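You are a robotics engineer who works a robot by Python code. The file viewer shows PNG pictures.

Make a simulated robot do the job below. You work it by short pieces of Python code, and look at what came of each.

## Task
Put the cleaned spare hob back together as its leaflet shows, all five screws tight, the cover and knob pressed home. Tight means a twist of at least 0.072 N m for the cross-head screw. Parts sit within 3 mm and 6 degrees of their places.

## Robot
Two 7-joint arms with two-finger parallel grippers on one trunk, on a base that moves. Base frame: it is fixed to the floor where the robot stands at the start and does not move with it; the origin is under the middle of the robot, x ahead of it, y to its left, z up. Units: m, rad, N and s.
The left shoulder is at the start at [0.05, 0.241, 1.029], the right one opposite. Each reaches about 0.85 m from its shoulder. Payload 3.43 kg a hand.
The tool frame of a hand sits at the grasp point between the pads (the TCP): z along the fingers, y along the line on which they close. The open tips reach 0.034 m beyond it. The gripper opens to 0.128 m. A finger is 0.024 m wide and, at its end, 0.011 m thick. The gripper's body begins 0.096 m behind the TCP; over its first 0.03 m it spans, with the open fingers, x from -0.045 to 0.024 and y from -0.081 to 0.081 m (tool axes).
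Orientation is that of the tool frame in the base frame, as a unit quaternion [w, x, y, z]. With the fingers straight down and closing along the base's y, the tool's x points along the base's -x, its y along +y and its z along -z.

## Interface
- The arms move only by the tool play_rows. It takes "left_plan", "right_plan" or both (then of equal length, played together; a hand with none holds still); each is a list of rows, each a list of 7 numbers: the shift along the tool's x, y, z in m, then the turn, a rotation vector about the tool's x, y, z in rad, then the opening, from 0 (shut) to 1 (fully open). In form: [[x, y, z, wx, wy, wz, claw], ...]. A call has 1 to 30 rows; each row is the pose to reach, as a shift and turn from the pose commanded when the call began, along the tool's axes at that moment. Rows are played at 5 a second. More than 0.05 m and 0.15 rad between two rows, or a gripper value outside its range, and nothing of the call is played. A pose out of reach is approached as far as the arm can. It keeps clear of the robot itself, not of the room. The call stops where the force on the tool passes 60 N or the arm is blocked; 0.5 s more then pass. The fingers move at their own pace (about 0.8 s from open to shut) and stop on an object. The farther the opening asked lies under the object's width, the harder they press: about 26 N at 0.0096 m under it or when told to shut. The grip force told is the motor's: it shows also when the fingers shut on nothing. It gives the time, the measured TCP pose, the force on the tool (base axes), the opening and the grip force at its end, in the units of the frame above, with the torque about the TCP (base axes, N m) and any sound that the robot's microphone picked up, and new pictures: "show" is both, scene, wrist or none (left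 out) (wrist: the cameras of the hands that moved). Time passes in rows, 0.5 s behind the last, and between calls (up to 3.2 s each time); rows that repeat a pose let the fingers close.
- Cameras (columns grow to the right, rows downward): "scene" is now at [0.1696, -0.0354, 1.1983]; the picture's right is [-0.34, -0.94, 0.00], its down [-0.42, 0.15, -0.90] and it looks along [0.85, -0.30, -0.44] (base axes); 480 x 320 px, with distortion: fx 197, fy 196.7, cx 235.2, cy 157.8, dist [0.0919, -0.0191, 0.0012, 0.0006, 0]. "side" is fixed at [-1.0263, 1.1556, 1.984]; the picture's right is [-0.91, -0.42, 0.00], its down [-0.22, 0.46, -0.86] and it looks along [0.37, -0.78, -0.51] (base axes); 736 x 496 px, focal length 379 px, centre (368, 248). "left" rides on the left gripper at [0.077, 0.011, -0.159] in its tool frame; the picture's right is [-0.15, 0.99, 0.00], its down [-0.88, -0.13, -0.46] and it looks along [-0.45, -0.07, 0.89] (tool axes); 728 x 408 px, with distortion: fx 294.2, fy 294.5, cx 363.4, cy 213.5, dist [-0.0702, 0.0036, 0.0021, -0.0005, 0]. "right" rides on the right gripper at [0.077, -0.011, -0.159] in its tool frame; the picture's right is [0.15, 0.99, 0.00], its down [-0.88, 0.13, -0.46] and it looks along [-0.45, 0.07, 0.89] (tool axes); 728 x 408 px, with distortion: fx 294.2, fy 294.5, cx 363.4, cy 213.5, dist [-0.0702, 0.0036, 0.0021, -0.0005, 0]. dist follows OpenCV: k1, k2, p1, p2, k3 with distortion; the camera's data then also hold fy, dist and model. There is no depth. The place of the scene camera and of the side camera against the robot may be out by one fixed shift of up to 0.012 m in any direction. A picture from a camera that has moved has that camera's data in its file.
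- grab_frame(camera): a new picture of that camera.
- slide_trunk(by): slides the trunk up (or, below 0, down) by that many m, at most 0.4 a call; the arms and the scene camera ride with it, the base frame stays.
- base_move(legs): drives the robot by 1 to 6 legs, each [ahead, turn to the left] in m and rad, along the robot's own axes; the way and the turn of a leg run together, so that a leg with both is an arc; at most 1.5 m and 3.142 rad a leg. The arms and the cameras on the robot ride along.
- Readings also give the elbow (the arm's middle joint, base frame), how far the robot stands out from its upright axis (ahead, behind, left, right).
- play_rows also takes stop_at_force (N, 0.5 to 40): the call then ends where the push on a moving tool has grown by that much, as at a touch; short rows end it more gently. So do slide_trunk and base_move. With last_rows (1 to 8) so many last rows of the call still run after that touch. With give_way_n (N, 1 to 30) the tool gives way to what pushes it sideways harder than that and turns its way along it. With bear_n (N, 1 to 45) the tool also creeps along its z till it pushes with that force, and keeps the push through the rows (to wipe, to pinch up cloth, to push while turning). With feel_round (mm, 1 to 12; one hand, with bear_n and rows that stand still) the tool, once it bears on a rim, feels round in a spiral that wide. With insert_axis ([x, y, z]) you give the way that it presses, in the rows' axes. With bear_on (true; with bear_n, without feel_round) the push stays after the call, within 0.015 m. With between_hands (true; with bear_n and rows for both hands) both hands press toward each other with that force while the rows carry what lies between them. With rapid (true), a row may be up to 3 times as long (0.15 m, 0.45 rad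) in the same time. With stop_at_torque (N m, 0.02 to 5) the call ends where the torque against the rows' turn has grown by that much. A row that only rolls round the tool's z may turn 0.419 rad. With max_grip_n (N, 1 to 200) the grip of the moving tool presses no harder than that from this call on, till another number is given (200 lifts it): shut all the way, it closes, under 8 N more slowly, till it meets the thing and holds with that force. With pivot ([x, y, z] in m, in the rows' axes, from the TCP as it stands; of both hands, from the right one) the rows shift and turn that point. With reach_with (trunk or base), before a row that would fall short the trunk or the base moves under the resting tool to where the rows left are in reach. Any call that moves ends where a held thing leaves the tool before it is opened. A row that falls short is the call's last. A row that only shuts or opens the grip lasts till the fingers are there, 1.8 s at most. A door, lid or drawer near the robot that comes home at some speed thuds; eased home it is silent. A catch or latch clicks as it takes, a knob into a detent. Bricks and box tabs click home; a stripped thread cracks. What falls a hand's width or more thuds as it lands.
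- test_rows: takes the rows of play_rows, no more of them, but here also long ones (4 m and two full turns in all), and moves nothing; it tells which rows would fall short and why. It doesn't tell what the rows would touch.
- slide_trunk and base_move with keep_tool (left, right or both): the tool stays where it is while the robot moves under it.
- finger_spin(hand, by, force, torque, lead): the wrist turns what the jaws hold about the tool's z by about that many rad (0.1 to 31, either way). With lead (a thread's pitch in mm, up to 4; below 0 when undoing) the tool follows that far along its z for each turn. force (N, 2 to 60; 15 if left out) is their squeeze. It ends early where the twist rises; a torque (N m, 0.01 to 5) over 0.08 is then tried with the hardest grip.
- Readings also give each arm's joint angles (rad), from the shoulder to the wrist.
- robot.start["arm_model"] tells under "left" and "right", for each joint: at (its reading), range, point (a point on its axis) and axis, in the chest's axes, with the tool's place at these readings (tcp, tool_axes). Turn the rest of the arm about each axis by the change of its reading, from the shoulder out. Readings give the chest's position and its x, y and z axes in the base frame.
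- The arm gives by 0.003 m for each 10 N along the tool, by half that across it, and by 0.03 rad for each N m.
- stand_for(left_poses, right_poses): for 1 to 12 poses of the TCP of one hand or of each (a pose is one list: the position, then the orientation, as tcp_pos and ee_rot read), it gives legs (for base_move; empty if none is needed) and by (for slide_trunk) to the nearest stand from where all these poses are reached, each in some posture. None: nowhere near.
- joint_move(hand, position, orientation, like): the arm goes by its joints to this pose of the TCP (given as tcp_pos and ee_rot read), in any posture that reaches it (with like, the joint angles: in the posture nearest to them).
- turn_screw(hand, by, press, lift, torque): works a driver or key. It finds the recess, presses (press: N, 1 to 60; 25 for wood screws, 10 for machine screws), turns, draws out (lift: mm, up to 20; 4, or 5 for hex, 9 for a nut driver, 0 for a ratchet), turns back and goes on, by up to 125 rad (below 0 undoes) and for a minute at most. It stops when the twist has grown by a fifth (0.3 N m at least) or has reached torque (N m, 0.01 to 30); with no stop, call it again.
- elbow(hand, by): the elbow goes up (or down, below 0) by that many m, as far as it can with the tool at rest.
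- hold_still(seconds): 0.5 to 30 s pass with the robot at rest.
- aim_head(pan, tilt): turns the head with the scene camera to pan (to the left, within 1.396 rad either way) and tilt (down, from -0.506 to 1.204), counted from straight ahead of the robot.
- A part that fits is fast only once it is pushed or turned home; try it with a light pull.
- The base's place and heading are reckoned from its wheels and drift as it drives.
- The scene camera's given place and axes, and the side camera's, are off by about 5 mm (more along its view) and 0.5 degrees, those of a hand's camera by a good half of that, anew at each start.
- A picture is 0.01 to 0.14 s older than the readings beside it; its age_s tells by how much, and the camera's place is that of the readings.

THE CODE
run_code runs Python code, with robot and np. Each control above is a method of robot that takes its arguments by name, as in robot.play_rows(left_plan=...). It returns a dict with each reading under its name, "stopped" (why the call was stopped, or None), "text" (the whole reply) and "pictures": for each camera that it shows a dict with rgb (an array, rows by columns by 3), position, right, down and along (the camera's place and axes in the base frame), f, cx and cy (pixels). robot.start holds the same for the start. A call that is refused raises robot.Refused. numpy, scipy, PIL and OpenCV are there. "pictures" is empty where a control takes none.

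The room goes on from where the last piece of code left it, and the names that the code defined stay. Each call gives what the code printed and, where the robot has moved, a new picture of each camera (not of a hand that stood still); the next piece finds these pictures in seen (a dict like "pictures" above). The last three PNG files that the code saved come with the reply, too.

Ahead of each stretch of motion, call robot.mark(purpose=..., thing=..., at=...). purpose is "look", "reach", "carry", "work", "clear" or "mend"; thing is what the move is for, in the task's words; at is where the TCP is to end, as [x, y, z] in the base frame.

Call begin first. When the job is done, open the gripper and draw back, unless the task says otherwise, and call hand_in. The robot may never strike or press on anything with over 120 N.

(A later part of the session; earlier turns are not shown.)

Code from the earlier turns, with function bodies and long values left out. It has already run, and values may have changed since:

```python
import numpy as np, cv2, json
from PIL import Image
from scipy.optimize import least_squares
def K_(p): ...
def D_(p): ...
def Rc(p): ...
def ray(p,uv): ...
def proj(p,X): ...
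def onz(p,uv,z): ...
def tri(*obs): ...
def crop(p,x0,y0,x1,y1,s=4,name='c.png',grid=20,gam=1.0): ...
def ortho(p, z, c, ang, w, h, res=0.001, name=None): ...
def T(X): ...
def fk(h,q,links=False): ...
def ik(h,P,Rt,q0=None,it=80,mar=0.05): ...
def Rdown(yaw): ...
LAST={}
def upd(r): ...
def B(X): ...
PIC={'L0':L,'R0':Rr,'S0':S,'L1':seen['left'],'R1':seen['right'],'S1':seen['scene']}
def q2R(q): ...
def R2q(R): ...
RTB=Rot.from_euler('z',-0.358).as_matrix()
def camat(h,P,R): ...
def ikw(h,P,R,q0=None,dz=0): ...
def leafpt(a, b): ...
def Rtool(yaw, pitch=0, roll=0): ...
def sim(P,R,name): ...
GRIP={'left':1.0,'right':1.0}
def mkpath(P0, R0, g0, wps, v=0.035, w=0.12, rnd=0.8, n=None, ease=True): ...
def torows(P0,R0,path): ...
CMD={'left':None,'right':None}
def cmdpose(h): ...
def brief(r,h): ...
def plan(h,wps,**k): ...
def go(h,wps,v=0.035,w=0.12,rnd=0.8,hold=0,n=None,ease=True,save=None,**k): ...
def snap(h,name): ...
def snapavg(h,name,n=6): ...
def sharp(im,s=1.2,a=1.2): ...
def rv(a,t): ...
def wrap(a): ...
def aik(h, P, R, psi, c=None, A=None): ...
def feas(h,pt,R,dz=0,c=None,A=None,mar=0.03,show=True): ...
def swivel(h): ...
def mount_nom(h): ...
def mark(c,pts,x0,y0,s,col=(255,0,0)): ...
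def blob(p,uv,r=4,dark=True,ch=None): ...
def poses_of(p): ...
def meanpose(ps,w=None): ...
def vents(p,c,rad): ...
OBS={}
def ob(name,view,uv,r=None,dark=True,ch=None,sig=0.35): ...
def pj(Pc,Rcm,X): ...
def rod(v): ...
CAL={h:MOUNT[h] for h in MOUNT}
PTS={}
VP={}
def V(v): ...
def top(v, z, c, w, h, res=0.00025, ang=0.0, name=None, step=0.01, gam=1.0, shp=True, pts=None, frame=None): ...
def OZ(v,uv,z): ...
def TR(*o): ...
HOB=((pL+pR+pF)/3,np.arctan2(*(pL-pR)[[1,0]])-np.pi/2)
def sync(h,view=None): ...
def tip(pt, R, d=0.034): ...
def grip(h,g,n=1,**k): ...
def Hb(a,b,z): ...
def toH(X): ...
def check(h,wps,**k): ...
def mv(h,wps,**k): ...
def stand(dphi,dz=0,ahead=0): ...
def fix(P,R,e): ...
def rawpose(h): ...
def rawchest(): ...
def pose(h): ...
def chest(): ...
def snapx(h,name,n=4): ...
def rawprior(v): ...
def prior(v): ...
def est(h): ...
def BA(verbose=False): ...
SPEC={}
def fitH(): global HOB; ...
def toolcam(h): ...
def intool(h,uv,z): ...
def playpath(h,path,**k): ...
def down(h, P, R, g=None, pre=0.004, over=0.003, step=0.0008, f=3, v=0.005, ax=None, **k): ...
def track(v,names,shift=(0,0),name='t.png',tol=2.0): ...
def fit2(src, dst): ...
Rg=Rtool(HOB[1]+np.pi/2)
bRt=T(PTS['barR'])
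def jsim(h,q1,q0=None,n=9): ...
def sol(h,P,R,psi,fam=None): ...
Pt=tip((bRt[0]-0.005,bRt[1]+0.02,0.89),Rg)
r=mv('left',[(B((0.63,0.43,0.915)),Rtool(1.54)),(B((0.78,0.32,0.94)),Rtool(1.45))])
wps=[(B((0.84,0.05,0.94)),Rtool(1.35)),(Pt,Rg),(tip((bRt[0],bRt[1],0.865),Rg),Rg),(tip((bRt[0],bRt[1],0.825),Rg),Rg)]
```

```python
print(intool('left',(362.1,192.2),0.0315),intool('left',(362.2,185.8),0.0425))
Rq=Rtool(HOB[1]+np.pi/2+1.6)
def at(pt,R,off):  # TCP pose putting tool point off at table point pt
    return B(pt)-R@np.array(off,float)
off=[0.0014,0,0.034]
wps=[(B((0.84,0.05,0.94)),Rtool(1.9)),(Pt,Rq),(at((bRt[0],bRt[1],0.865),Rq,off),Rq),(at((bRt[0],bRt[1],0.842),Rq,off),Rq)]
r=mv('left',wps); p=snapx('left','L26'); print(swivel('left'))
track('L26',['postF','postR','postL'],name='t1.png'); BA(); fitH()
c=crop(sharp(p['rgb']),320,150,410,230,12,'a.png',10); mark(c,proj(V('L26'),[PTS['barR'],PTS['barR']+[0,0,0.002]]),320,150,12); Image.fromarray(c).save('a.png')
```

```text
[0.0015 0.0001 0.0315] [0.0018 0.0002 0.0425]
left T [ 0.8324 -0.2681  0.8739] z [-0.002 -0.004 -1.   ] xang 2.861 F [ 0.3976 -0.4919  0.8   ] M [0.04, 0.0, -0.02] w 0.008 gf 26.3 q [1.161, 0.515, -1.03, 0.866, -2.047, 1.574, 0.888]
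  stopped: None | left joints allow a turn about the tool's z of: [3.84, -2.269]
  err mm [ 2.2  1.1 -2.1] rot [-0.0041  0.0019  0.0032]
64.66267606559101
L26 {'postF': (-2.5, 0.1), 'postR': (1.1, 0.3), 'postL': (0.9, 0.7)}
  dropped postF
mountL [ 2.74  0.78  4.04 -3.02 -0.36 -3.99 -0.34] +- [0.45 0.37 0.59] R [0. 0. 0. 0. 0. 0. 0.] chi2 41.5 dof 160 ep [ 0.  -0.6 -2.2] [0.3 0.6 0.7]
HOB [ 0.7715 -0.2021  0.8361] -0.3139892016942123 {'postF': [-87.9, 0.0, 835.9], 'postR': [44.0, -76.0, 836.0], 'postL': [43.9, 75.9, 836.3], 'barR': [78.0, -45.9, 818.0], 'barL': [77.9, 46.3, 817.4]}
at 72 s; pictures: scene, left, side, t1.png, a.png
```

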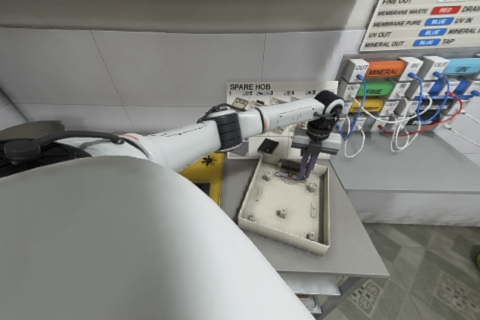

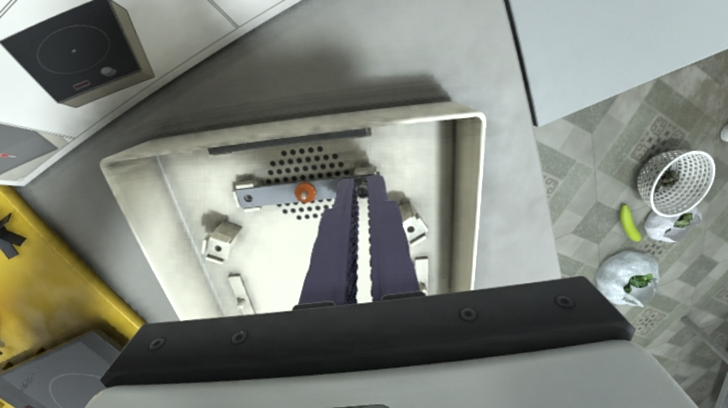

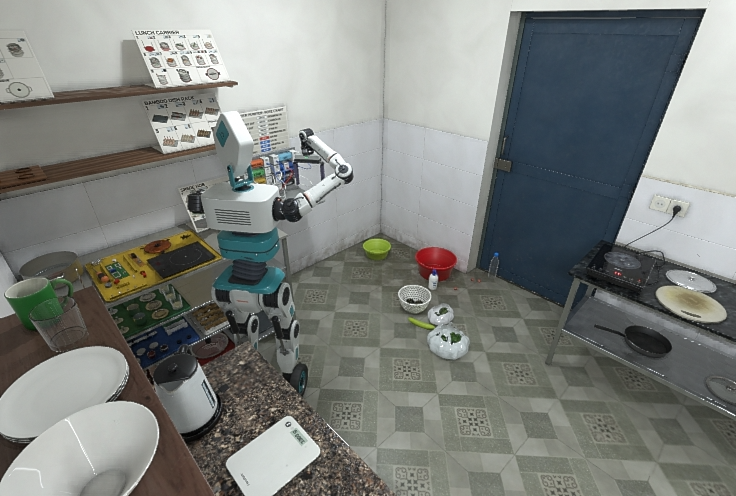

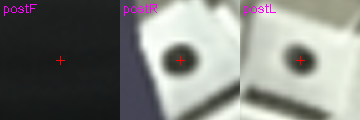

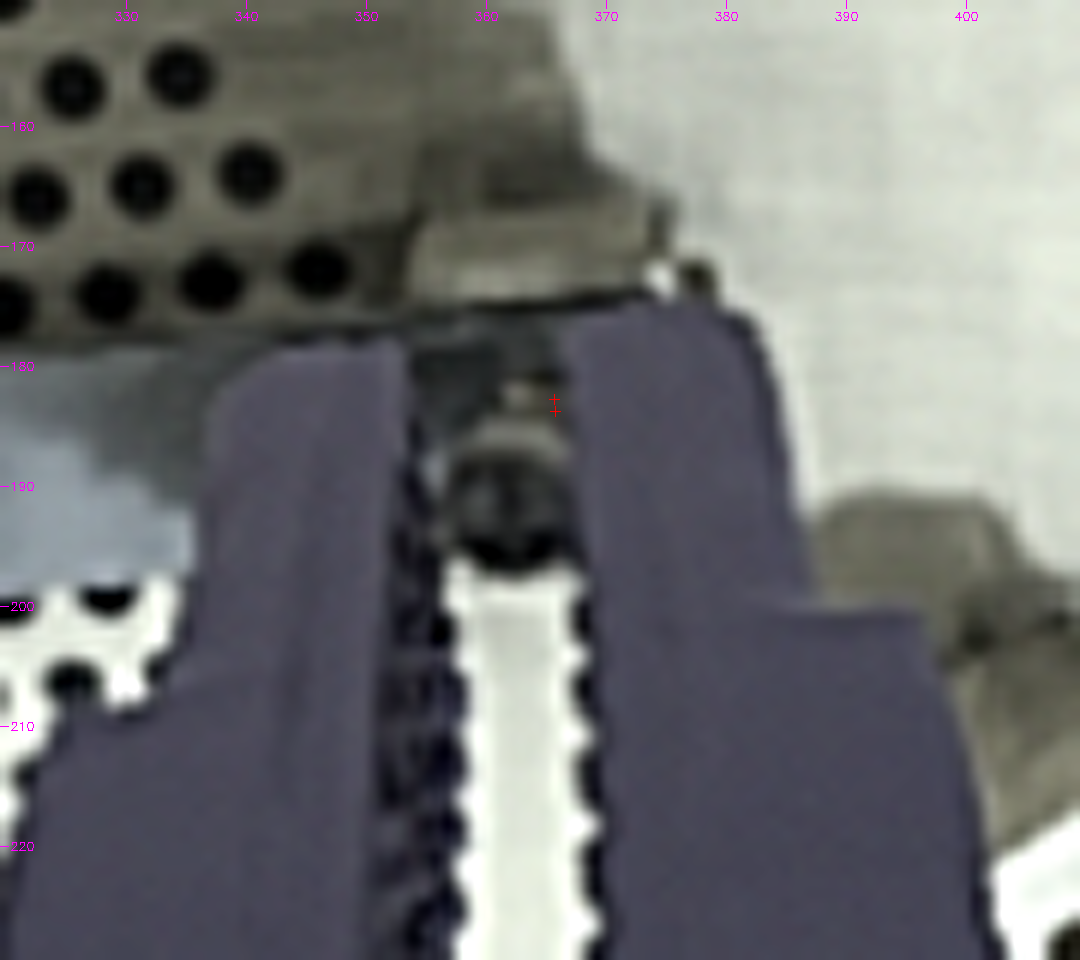

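```python
track('L26',['vent0','vent1','vent2','vent3','vent5'],name='t1.png'); track('L20',['vent0','vent1','vent2','vent4','vent5'],name='t2.png'); BA(verbose=('barR','barL')); fitH()
o=intool('left',(362.2,185.8),0.0425); print(o,intool('left',(362.1,192.2),0.0315))
P,R=sync('left','L26'); bRt=T(PTS['barR']); print('tip now',toH(T(P+R@o)),toH(bRt))
off=[o[0]-0.0001,o[1],0.034]
Pq=at((bRt[0],bRt[1],0.8325),Rq,off)
r=mv('left',[(Pq,Rq)],v=0.005); p=snapx('left','L27')
track('L27',['postR','postL','vent0','vent1','vent2','vent3'],name='t1.png'); BA()
P,R=VP['L27']; print('tip now',toH(T(P+R@o))*1000,toH(T(PTS['barR']))*1000)
c=crop(sharp(p['rgb']),320,150,410,230,12,'a.png',10); mark(c,proj(V('L27'),[PTS['barR'],PTS['barR']+[0,0,0.002]]),320,150,12); Image.fromarray(c).save('a.png')
```

```text
L26 {'vent0': (0.1, 0.3), 'vent1': (0.2, 1.7), 'vent2': (0.0, 0.2), 'vent3': (-1.0, -3.6), 'vent5': (-0.0, 0.3)}
  dropped vent3
L20 {'vent0': (0.0, -0.2), 'vent1': (-3.0, 0.9), 'vent2': (-0.1, -0.2), 'vent4': (1.2, -0.1), 'vent5': (0.1, -0.1)}
  dropped vent1
mountL [ 2.73  0.76  4.01 -3.17 -0.25 -3.99 -0.34] +- [0.45 0.37 0.59] R [0. 0. 0. 0. 0. 0. 0.] chi2 50.4 dof 176 ep [ 0.  -0.7 -2.1] [0.3 0.6 0.7]
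    barR [ 0.8315 -0.2698  0.8179] [0.5 0.4 1.1] 4
    barL [ 0.8598 -0.1821  0.8173] [0.5 0.5 1.2] 3
HOB [ 0.7715 -0.202   0.8359] -0.3136577129965749 {'postF': [-88.0, 0.0, 835.9], 'postR': [44.0, -76.0, 835.9], 'postL': [44.0, 76.0, 836.1], 'barR': [78.0, -46.0, 817.9], 'barL': [77.9, 46.2, 817.3]}
[0.0019 0.0001 0.0425] [0.0016 0.     0.0315]
tip now [ 0.0813 -0.0436  0.8312] [ 0.078  -0.046   0.8179]
left T [ 0.8306 -0.2711  0.8667] z [-0.002  0.004 -1.   ] xang 2.858 F [ 0.4568  0.4912 -0.4   ] M [-0.02, 0.01, 0.0] w 0.008 gf 26.0 q [1.157, 0.497, -1.037, 0.85, -2.053, 1.567, 0.89]
  stopped: None | left joints allow a turn about the tool's z of: [3.84, -2.269]
  err mm [ 0.8 -2.   0.2] rot [0.0039 0.0021 0.001 ]
L27 {'postR': (-0.7, 1.0), 'postL': (1.3, -0.9), 'vent0': (1.5, -0.8), 'vent1': (1.5, -0.8), 'vent2': (1.2, -0.8), 'vent3': (1.6, -3.9)}
  dropped postR
  dropped vent3
mountL [ 2.78  0.74  3.87 -3.05 -0.06 -3.71 -0.32] +- [0.44 0.37 0.57] R [0. 0. 0. 0. 0. 0. 0.] chi2 54.5 dof 184 ep [ 0.  -0.8 -2. ] [0.3 0.6 0.7]
tip now [ 78.4718 -47.1842 825.4286] [ 78.0973 -46.1144 817.7077]
at 74 s; pictures: scene, left, side, t2.png, t1.png, a.png
```

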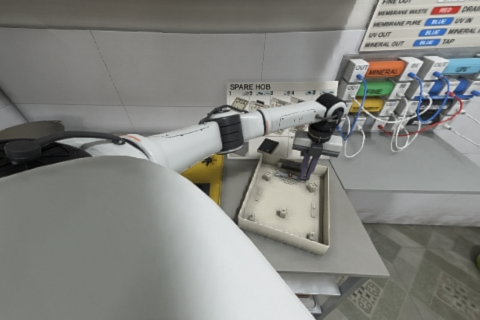

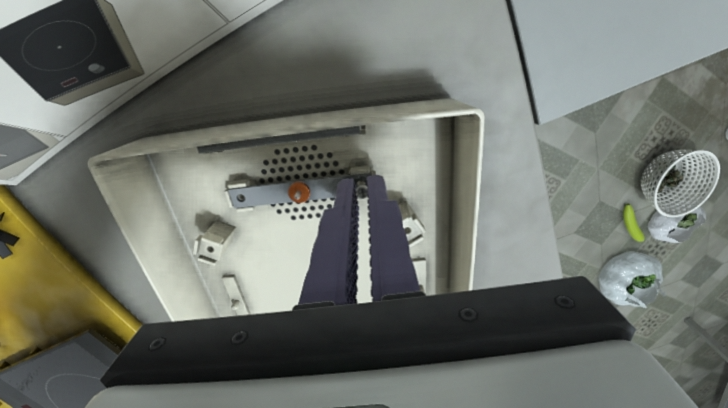

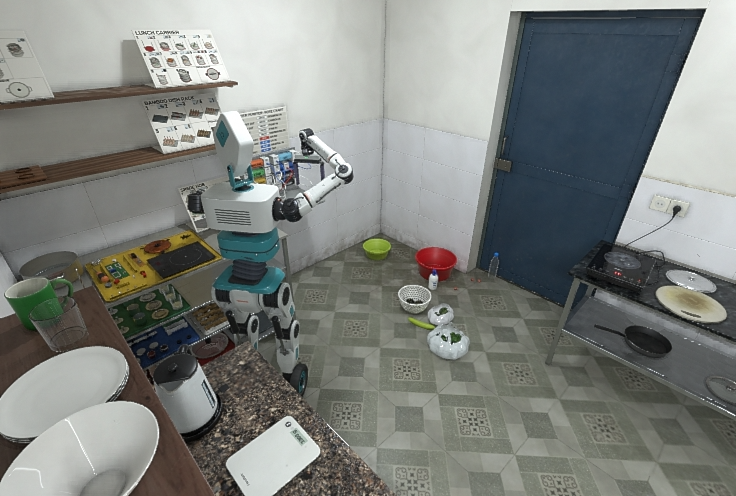

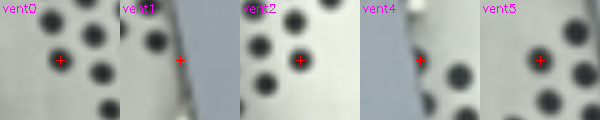

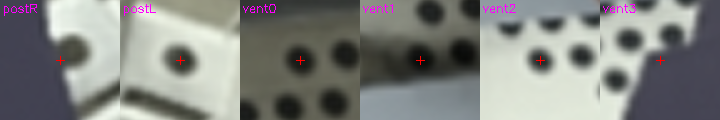

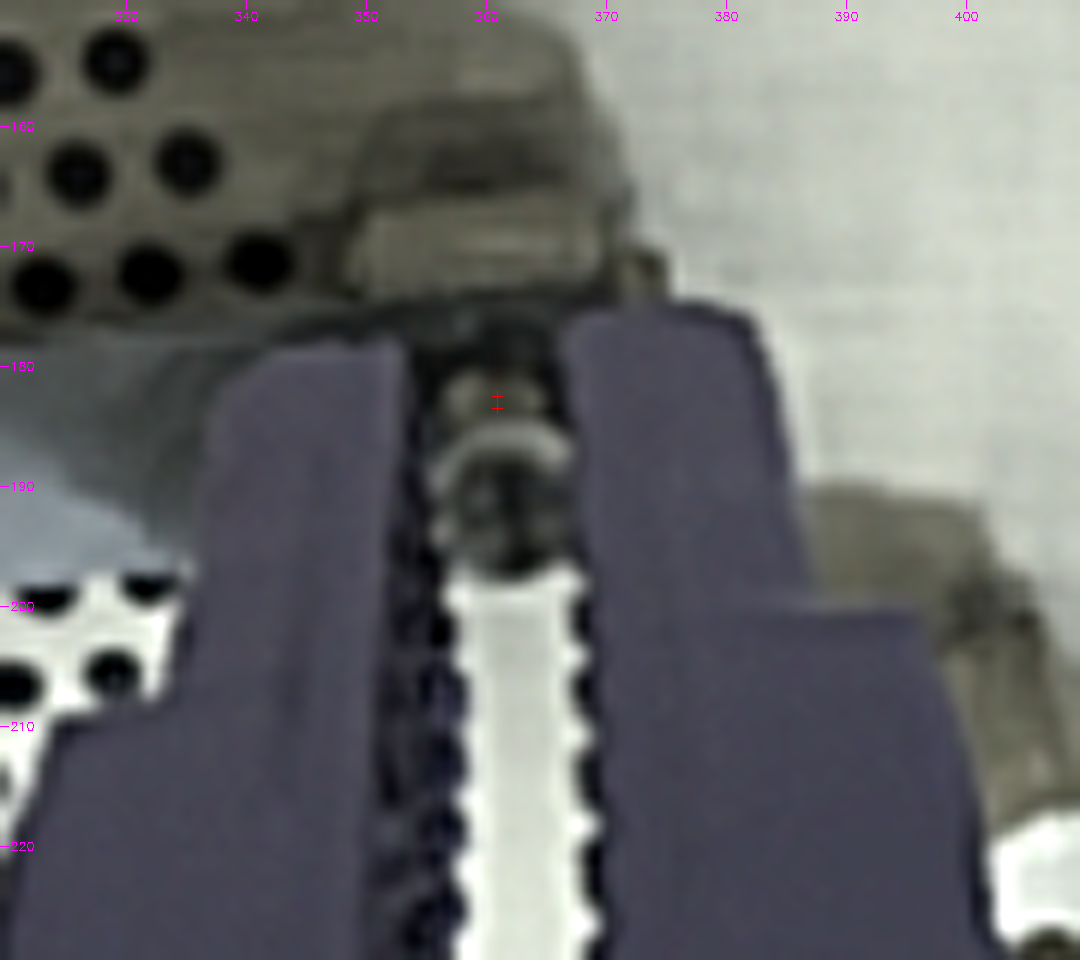

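```python
for n,v in (('vent4','L20'),('vent1','L26'),('vent1','L27')): OBS[n].pop(v,None)
BA(); fitH(); P,R=sync('left','L27'); bRt=T(PTS['barR'])
o=intool('left',(362.0,191.0),0.033); print(o); off=[o[0],o[1],0.034]
print('now',toH(T(P+R@off))*1000,toH(bRt)*1000)
r=down('left',at((bRt[0],bRt[1],0.825),R,off),R,pre=0.004,over=0.004,f=2,v=0.002)
p=snapx('left','L28'); track('L28',['postL','vent0','vent2'],name='t1.png'); BA()
P,R=VP['L28']; print('now',toH(T(P+R@off))*1000,toH(T(PTS['barR']))*1000)
c=crop(sharp(p['rgb']),320,150,410,230,12,'a.png',10); mark(c,proj(V('L28'),[PTS['barR'],PTS['barR']+[0,0,0.002]]),320,150,12); Image.fromarray(c).save('a.png')
```

```text
mountL [ 2.81  0.75  3.89 -2.95 -0.22 -3.75 -0.32] +- [0.44 0.37 0.57] R [0. 0. 0. 0. 0. 0. 0.] chi2 46.0 dof 178 ep [ 0.  -0.7 -2. ] [0.3 0.6 0.7]
HOB [ 0.7715 -0.2022  0.8358] -0.3139890683653399 {'postF': [-88.0, 0.0, 835.8], 'postR': [44.0, -76.1, 835.7], 'postL': [44.0, 76.1, 835.9], 'barR': [78.0, -46.0, 817.8], 'barL': [78.0, 46.3, 817.2]}
[ 0.0019 -0.0001  0.033 ]
now [ 78.3701 -46.9016 833.9351] [ 78.0498 -45.9854 817.7928]
left T [ 0.8302 -0.2709  0.8595] z [-0.     0.004 -1.   ] xang 2.858 F [-0.0465  0.4097  0.6   ] M [-0.04, -0.01, 0.01] w 0.008 gf 26.0 q [1.147, 0.496, -1.04, 0.843, -2.054, 1.552, 0.887]
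  stopped: stopped in row 7 (left hand): the force on the tool changed by as much as was asked; the commanded pose now lies on the row's line, as far along as the tool got | left joints allow a turn about the tool's z of: [3.84, -2.269] / stopped in row 7 (left hand): the force on the tool changed by as much as was asked; the commanded pose now lies on the row's line, as far along as the tool got
L28 {'postL': (1.5, 0.4), 'vent0': (1.6, 0.9), 'vent2': (1.2, 0.7)}
mountL [ 2.93  0.76  3.72 -2.9  -0.26 -3.59 -0.29] +- [0.43 0.37 0.57] R [0. 0. 0. 0. 0. 0. 0.] chi2 50.0 dof 184 ep [ 0.  -0.7 -2. ] [0.3 0.6 0.7]
now [ 78.9201 -46.0729 826.3343] [ 78.0375 -46.0963 817.9291]
at 76 s; pictures: scene, left, side, t1.png, a.png
```

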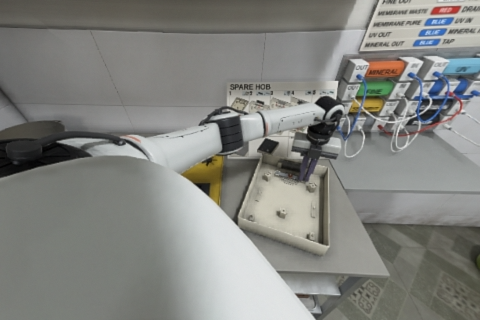

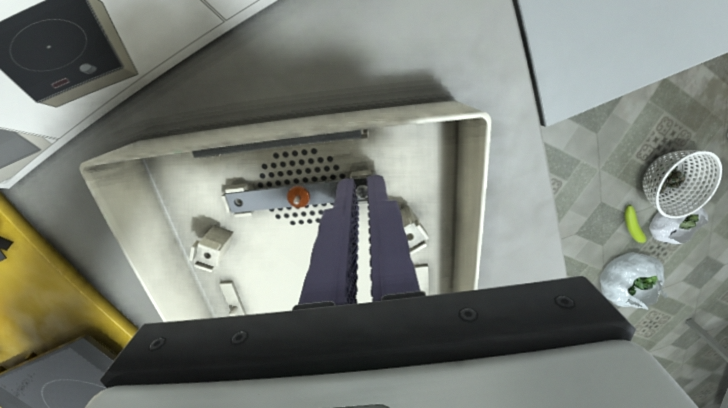

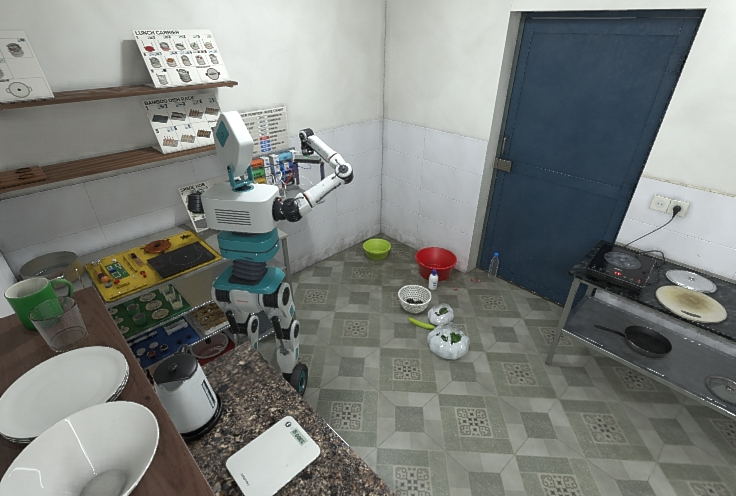

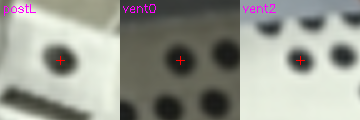

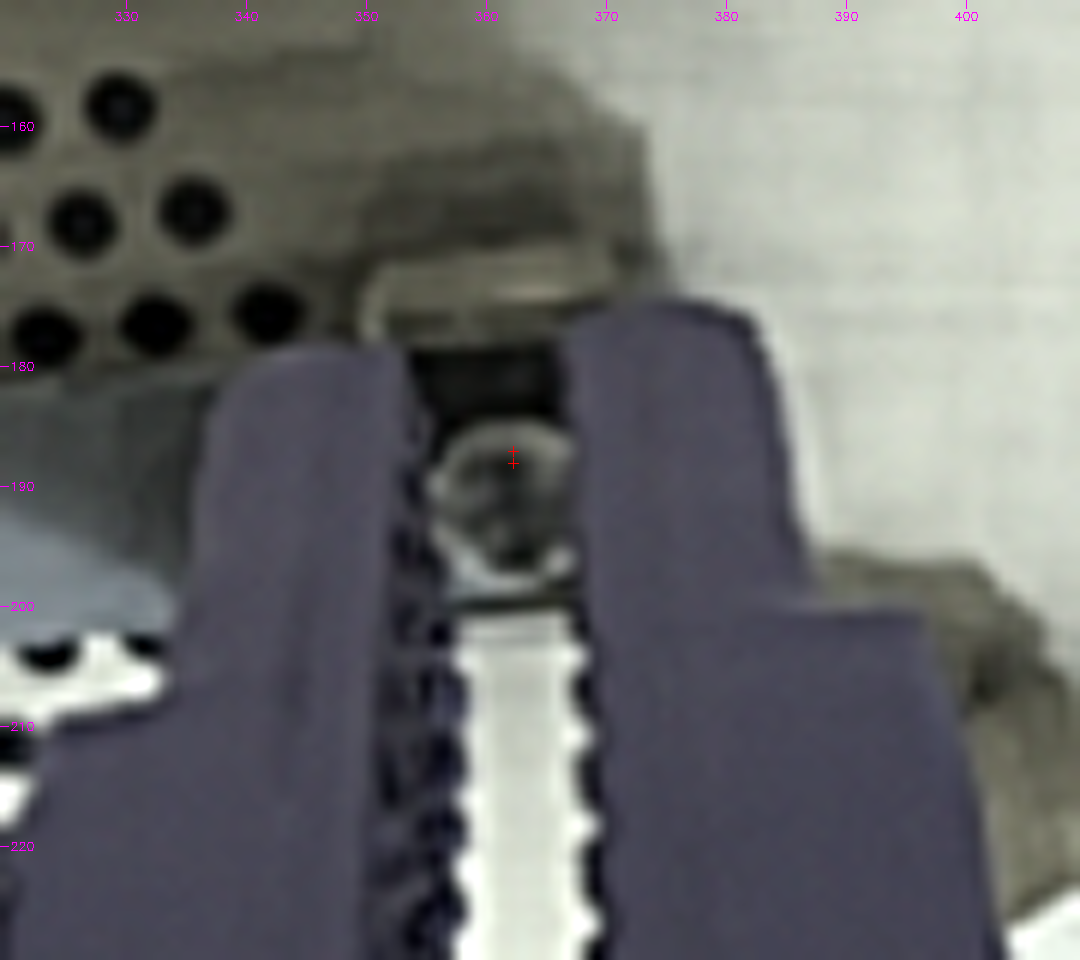

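```python
robot.mark(purpose='work',thing='screw 1',at=list(VP['L28'][0]))
r=upd(robot.play_rows(left_plan=[[0,0,0,0,0,0,0]]*3,bear_n=4,feel_round=2)); CMD['left']=None; brief(r,'left'); print(r['t'])
p=snapx('left','L29'); track('L29',['postL','vent0','vent2'],name='t1.png'); BA()
P,R=VP['L29']; print('now',toH(T(P+R@off))*1000,toH(T(PTS['barR']))*1000)
c=crop(sharp(p['rgb']),320,150,410,230,12,'a.png',10); mark(c,proj(V('L29'),[PTS['barR'],PTS['barR']+[0,0,0.002]]),320,150,12); Image.fromarray(c).save('a.png')
```

```text
left T [ 0.8296 -0.2661  0.8585] z [ 0.004  0.006 -1.   ] xang 2.882 F [2.3307 2.0464 4.2   ] M [0.01, -0.08, -0.02] w 0.008 gf 25.7 q [1.145, 0.511, -1.059, 0.866, -2.042, 1.548, 0.922]
  stopped: None | left joints allow a turn about the tool's z of: [3.84, -2.094] / the left tool went since the first touch: [0.001, 0.0034, -0.0008]
92.6
L29 {'postL': (-2.2, 3.1), 'vent0': (-4.0, 3.6), 'vent2': (-3.1, 2.9)}
mountL [ 2.96  0.85  3.8  -2.78 -0.62 -3.79 -0.3 ] +- [0.42 0.37 0.56] R [0. 0. 0. 0. 0. 0. 0.] chi2 99.5 dof 190 ep [ 0.  -0.7 -2.1] [0.3 0.6 0.7]
now [ 79.2643 -45.1582 824.8246] [ 77.9056 -45.9842 818.2062]
at 93 s; pictures: scene, left, side, t1.png, a.png
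```

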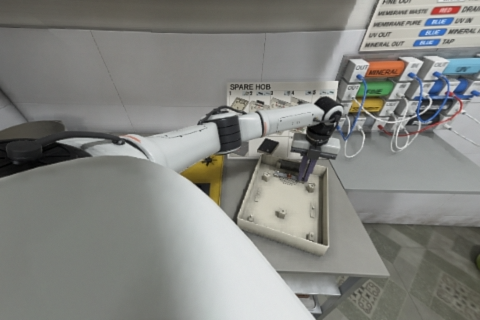

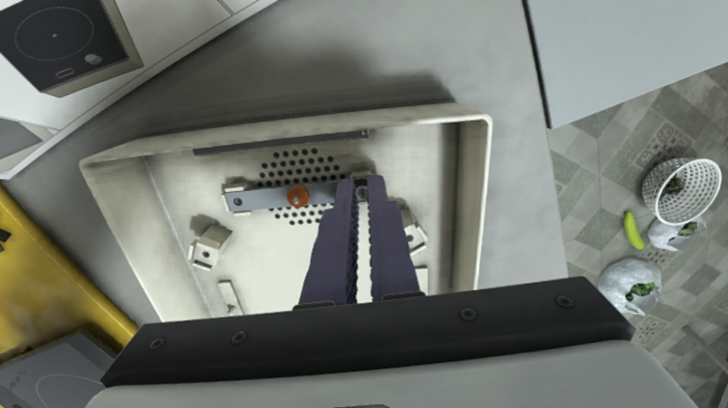

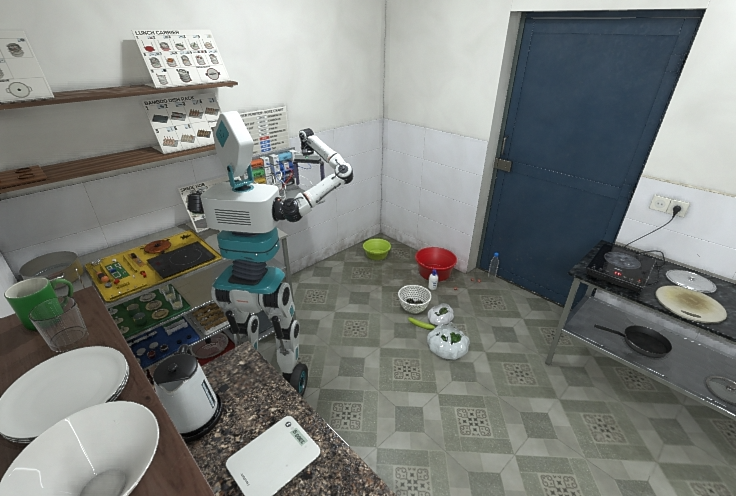

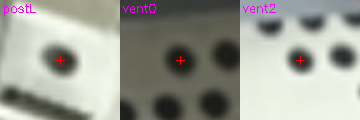

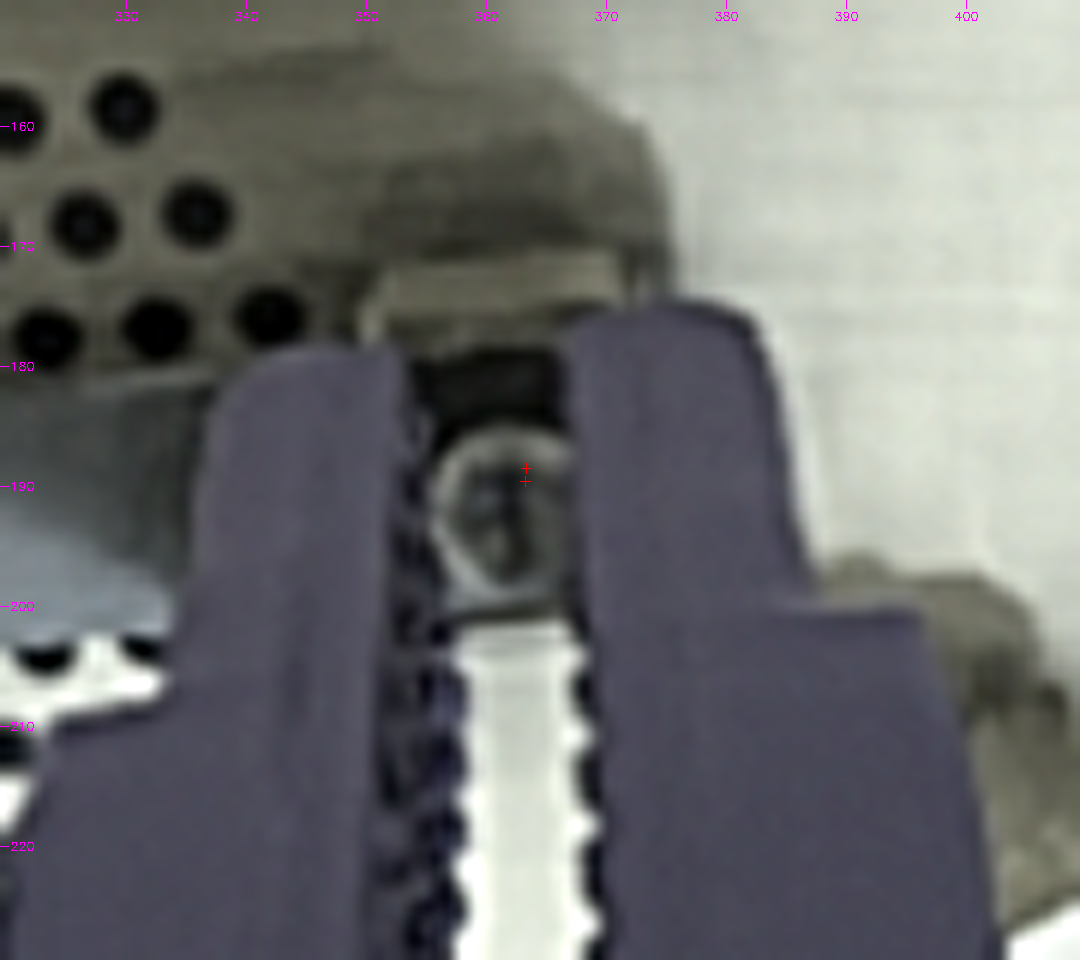

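```python
for n in ('postL','vent0','vent2'): OBS[n].pop('L29',None)
BA(); fitH(); VP.pop('L29',None)
HN=['postF','postR','postL','barR','barL']+['vent%d'%k for k in range(6)]
HP={n:toH(T(PTS[n])) for n in HN}; print({n:(x*1000).round(1).tolist() for n,x in HP.items()})
HOBV={v:HOB for v in PIC}
def HX(X,hob=None):
    o,t=hob or HOB; X=np.atleast_2d(X); a=t-0.358; ob_=B((o[0],o[1],0))
    return np.c_[ob_[0]+X[:,0]*np.cos(a)-X[:,1]*np.sin(a),ob_[1]+X[:,0]*np.sin(a)+X[:,1]*np.cos(a),X[:,2]]
HOBS={}
def loc(v,names,sh=(3,3,15),shift=(0,0),man=None,tol=1.2):
    global HOB
    p=V(v); ob_={}; tiles=[]
    for n in names:
        X=HX(HP[n])[0]; u=proj(p,X)[0]+shift; r,dk,ch=SPEC[n]; r=r*294/((X-p['position'])@p['along'])
        if not(r+3<u[0]<725-r and r+3<u[1]<405-r): continue
        with np.errstate(all='ignore'):
            try: b=np.array(blob(p,u,r,dk,ch))
            except Exception: continue
        if np.isfinite(b).all(): ob_[n]=b
    ob_.update({k:np.array(x,float) for k,x in (man or {}).items()})
    P0,R0=prior(v); t,M=CAL[PIC[v]['hand']]; H0=HOB
    def un(x): return P0+x[:3]*1e-3,rod(x[3:6]*1e-3)@R0,(H0[0]+[x[6]*1e-3,x[7]*1e-3,0],H0[1]+x[8]*1e-3)
    while True:
        ns=list(ob_); XH=np.array([HP[n] for n in ns]); U=np.array([ob_[n] for n in ns])
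        def e(x):
            P,R,hb=un(x); return pj(P+R@t,R@M,HX(XH,hb))-U
        s=least_squares(lambda x:np.r_[x[:3]/0.5,x[3:6]/0.8,x[6:]/np.array(sh),e(x).ravel()/0.3],np.zeros(9),loss='soft_l1',f_scale=2)
        d=np.linalg.norm(e(s.x),axis=1)
        if d.max()<tol or len(ns)<=2: break
        print('  dropped',ns[d.argmax()]); del ob_[ns[d.argmax()]]
    P,R,HOB=un(s.x); VP[v]=(P,R); HOBV[v]=HOB; HOBS[v]=ob_
    for n in ns:
        b=ob_[n]; tl=cv2.warpAffine(p['rgb'],np.array([[5,0,50-5*b[0]],[0,5,50-5*b[1]]]),(100,100),flags=cv2.INTER_CUBIC); cv2.drawMarker(tl,(50,50),(255,0,0),0,8,1); cv2.putText(tl,n,(2,12),0,.4,(255,0,255),1); tiles.append(tl)
    Image.fromarray(np.hstack(tiles)).save('t.png')
    print(v,'hob moved',s.x[6:].round(1),'view',s.x[:3].round(1),'res',d.round(1),'HOB',HOB[0][:2],round(HOB[1],4))
def inH(v,o): P,R=VP[v] if v in VP else prior(v); return toH(T(P+R@np.array(o,float)))*1000
loc('L29',['postL','vent0','vent2'],shift=(-3,3),sh=(5,5,30))
o=intool('left',(362.0,191.6),0.033); print(o,inH('L29',[o[0],o[1],0.034]))
rows=[[0,0,0,0,0,a,0] for a in np.r_[0.1,0.3,np.arange(0.6,3.61,0.3),3.7]]
r=upd(robot.play_rows(left_plan=rows,bear_n=3,pivot=[float(o[0]),0,0.034])); CMD['left']=None; brief(r,'left'); print(r['t'])
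p=snapx('left','L30')
crop(sharp(p['rgb']),320,150,410,230,12,'a.png',10);
```

```text
mountL [ 2.93  0.76  3.72 -2.9  -0.25 -3.59 -0.29] +- [0.43 0.37 0.57] R [0. 0. 0. 0. 0. 0. 0.] chi2 50.0 dof 184 ep [ 0.  -0.7 -2. ] [0.3 0.6 0.7]
HOB [ 0.7715 -0.2022  0.8359] -0.3141174210020754 {'postF': [-88.0, 0.0, 835.9], 'postR': [44.0, -76.1, 835.9], 'postL': [44.0, 76.1, 836.0], 'barR': [78.1, -46.0, 817.9], 'barL': [78.0, 46.2, 817.4]}
{'postF': [-88.0, 0.0, 835.9], 'postR': [44.0, -76.1, 835.9], 'postL': [44.0, 76.1, 836.0], 'barR': [78.1, -46.0, 817.9], 'barL': [78.0, 46.2, 817.4], 'vent0': [106.2, 14.2, 808.3], 'vent1': [85.5, 32.0, 807.5], 'vent2': [57.1, 24.7, 808.1], 'vent3': [50.2, -13.9, 808.4], 'vent4': [71.2, -31.4, 808.2], 'vent5': [99.2, -24.4, 808.2]}
L29 hob moved [-1.3  3.1  8.7] view [ 0.  -0.   0.2] res [0.2 0.1 0.1] HOB [ 0.7702 -0.1991] -0.3054
[ 0.0015 -0.0002  0.033 ] [ 78.7494 -45.7031 825.3241]
left T [ 0.8303 -0.268   0.8588] z [-0.001  0.011 -1.   ] xang -0.845 F [1.0915 3.9317 3.4   ] M [0.15, -0.11, 0.02] w 0.008 gf 26.0 q [1.262, 0.531, -1.347, 0.831, -1.815, 1.449, -2.784]
  stopped: None | left joints allow a turn about the tool's z of: [0.175, -5.934]
95.8
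at 96 s; pictures: scene, left, side, t.png, a.png
```

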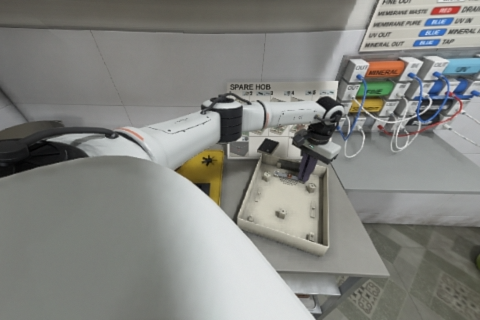

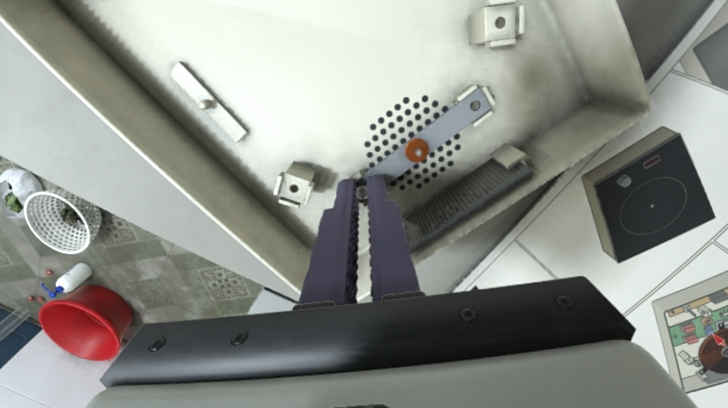

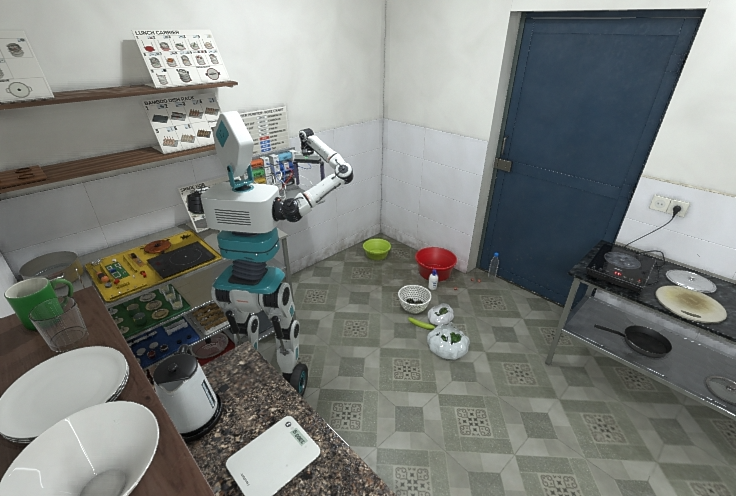

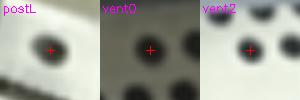

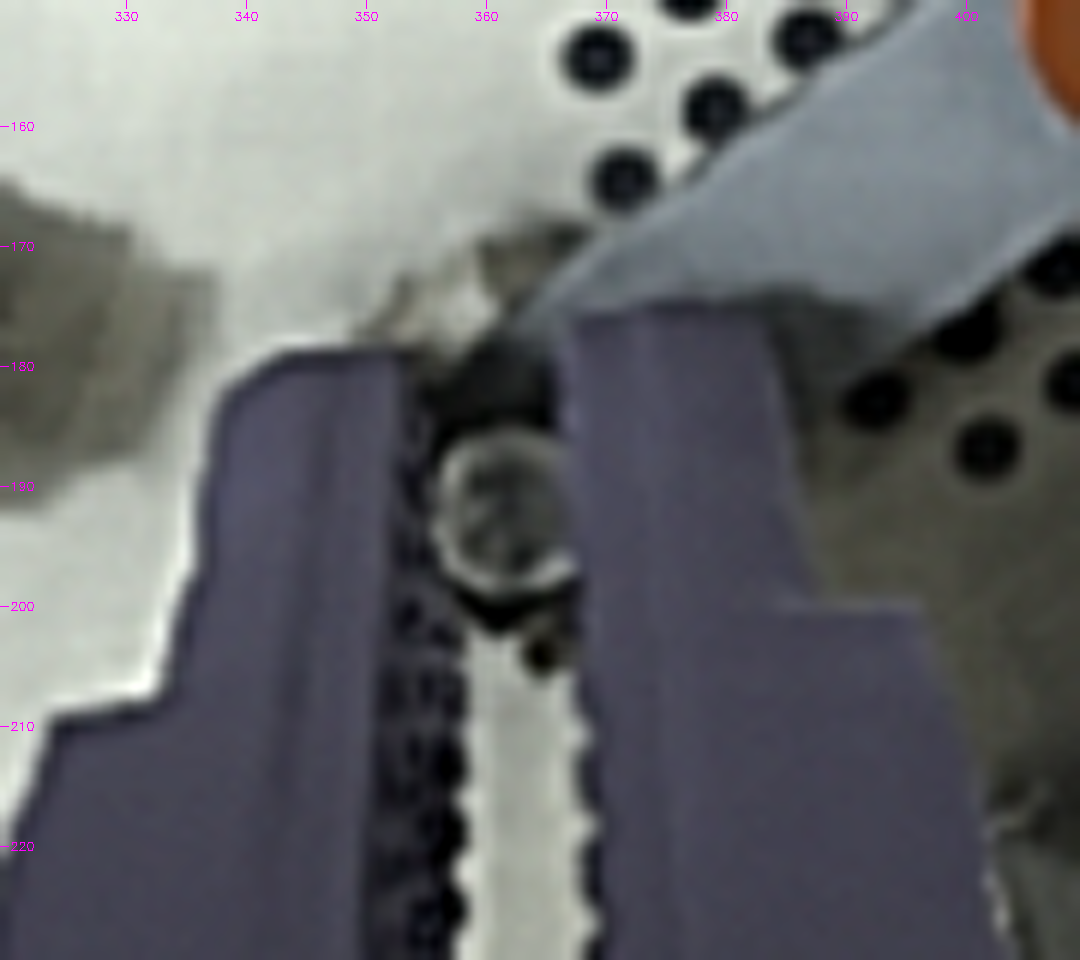

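```python
loc('L30',['postL','postR','vent0','vent2','vent3'])
o=intool('left',(361.8,192.0),0.033); print(o,inH('L30',[o[0],o[1],0.034]),inH('L30',[0,0,0.034]))
sync('left','L30'); r=grip('left',0.125)
p=snapx('left','L31'); loc('L31',['postL','postR','vent0','vent2','vent3'],sh=(1,1,5)); print(inH('L31',[0,0,0.034]))
c=crop(sharp(p['rgb']),320,150,410,230,12,'a.png',10); mark(c,proj(V('L31'),HX([[0.078,-0.046,z] for z in(0.818,0.8275)])),320,150,12); mark(c,proj(toolcam('left'),[[0,0,0.032]]),320,150,12,(0,255,0)); Image.fromarray(c).save('a.png')
```

```text
L30 hob moved [-0.5 -0.  -6. ] view [ 0. -0. -0.] res [0.1 0.1 0.1 0.2 0.1] HOB [ 0.7697 -0.1992] -0.3114
[ 0.0012 -0.0004  0.033 ] [ 77.6594 -45.8519 824.5783] [ 78.8963 -46.163  824.5709]
left T [ 0.8301 -0.2681  0.8588] z [ 0.003  0.012 -1.   ] xang -0.849 F [ 0.6671 -0.0707  0.3   ] M [0.03, 0.01, -0.02] w 0.0163 gf 0.2 q [1.262, 0.534, -1.347, 0.836, -1.815, 1.449, -2.784]
  stopped: None | left joints allow a turn about the tool's z of: [0.175, -6.109]
L31 hob moved [0.1 0.  0.5] view [-0.  0.  0.] res [0.1 0.1 0.1 0.1 0.1] HOB [ 0.7698 -0.1991] -0.3109
[ 78.7613 -46.3085 824.6287]
at 97 s; pictures: scene, left, side, t.png, a.png
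```

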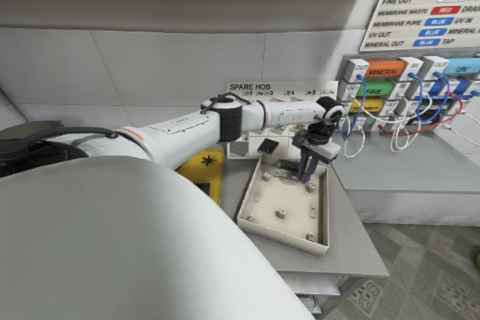

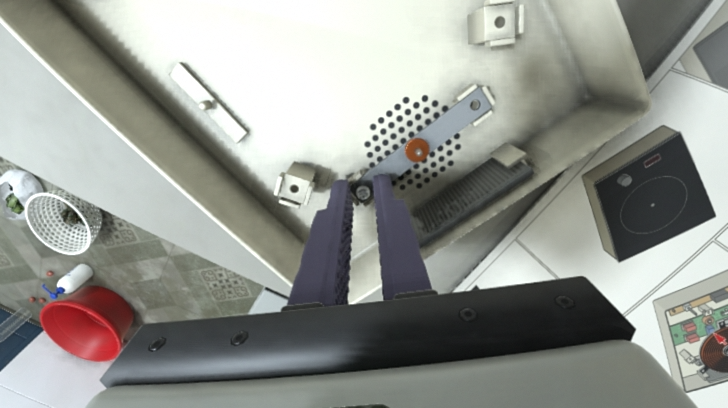

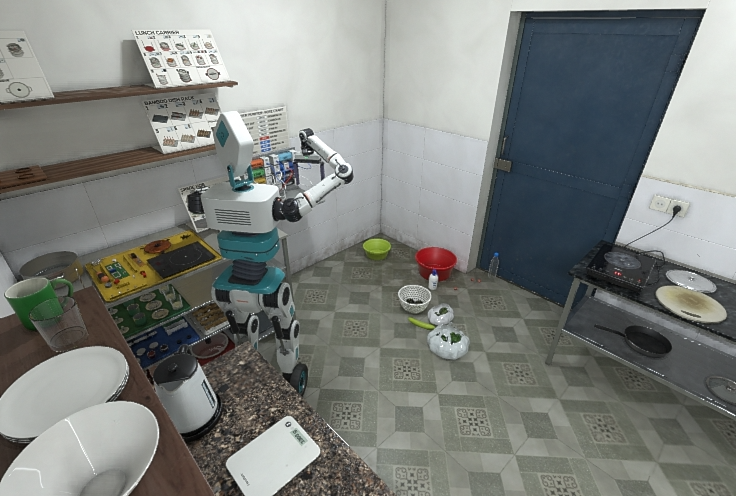

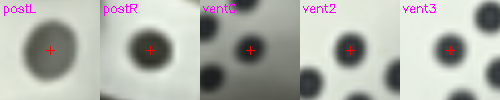

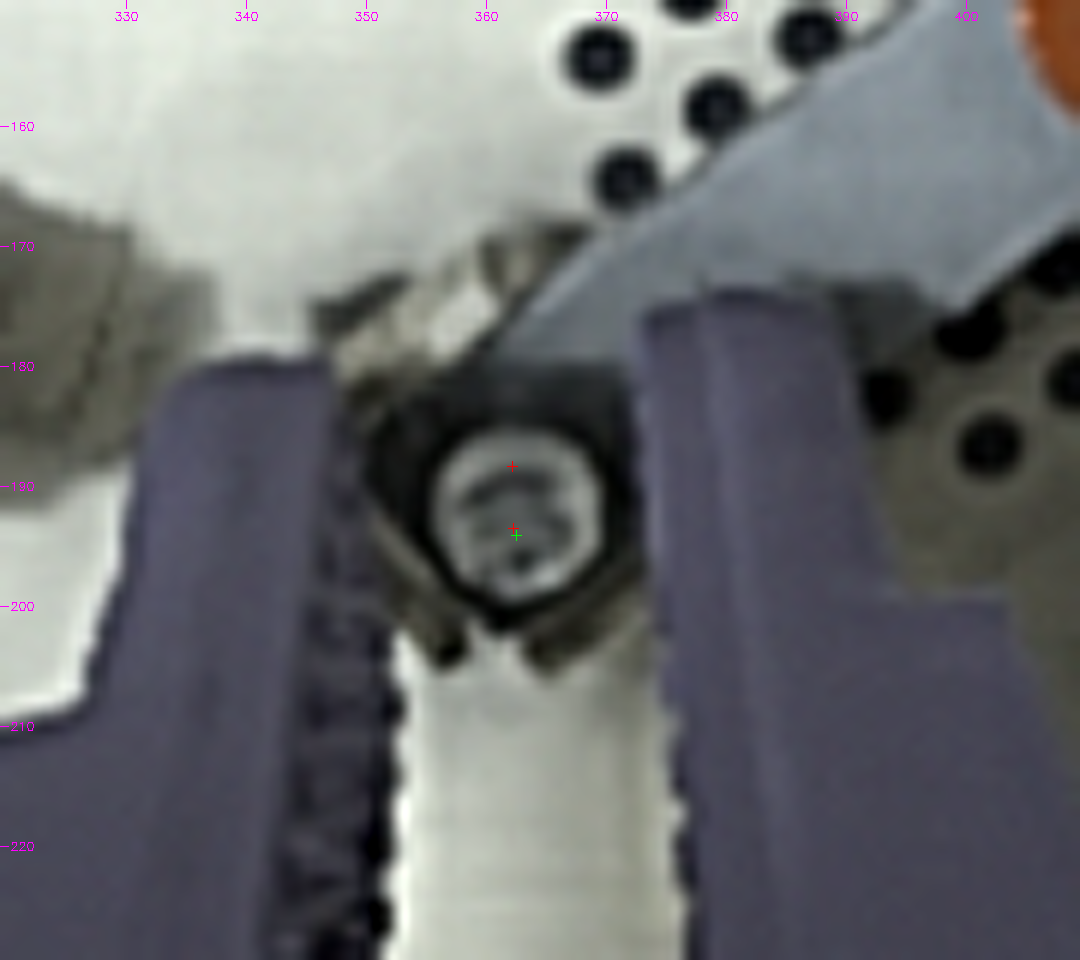

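```python
P,R=sync('left','L31'); Rz_=Rtool(-0.85)
r=mv('left',[(tip(Hb(0.078,-0.046,0.8246),Rz_),Rz_)],n=2)
print(toH(T(est('left')[0])))
r=upd(robot.finger_spin(hand='left',by=9.5,force=12,lead=0.7)); CMD['left']=None; brief(r,'left'); print(r['t'])
GRIP['left']=r['left_gripper_width']/0.128
p=snapx('left','L32'); loc('L32',HN[:3]+['vent0','vent2','vent3']); print(inH('L32',[0,0,0.034]))
c=crop(sharp(p['rgb']),320,150,410,230,12,'a.png',10); mark(c,proj(V('L32'),HX([[0.078,-0.046,z] for z in(0.818,0.8275)])),320,150,12); mark(c,proj(toolcam('left'),[[0,0,0.032]]),320,150,12,(0,255,0)); Image.fromarray(c).save('a.png')
```

```text
left T [ 0.8299 -0.2684  0.8577] z [ 0.003 -0.003 -1.   ] xang -0.842 F [-0.2574  0.1172  0.5   ] M [-0.04, 0.0, 0.0] w 0.0163 gf 0.1 q [1.255, 0.548, -1.344, 0.866, -1.813, 1.438, -2.766]
  stopped: None | left joints allow a turn about the tool's z of: [0.175, -6.109]
  err mm [-0.  -1.6 -0.9] rot [-0.0029 -0.0034  0.0078]
[ 0.0777 -0.0474  0.8582]
left T [ 0.8299 -0.2678  0.8578] z [ 0.003 -0.005 -1.   ] xang 2.213 F [-0.1402  0.3746  0.    ] M [-0.02, -0.01, -0.01] w 0.016 gf 0.1 q [1.243, 0.552, -1.316, 0.873, -1.834, 1.445, 0.291]
  stopped: None | fingers rolled: 9.495 / strokes: 5
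140.4
  dropped postL
  dropped postF
  dropped vent2
L32 hob moved [-0.6 -0.3 -3.8] view [ 0.   0.  -0.1] res [0.1 0.  0.1] HOB [ 0.7692 -0.1995] -0.3147
[ 78.5542 -46.4194 824.3558]
at 140 s; pictures: scene, left, side, t.png, a.png
```

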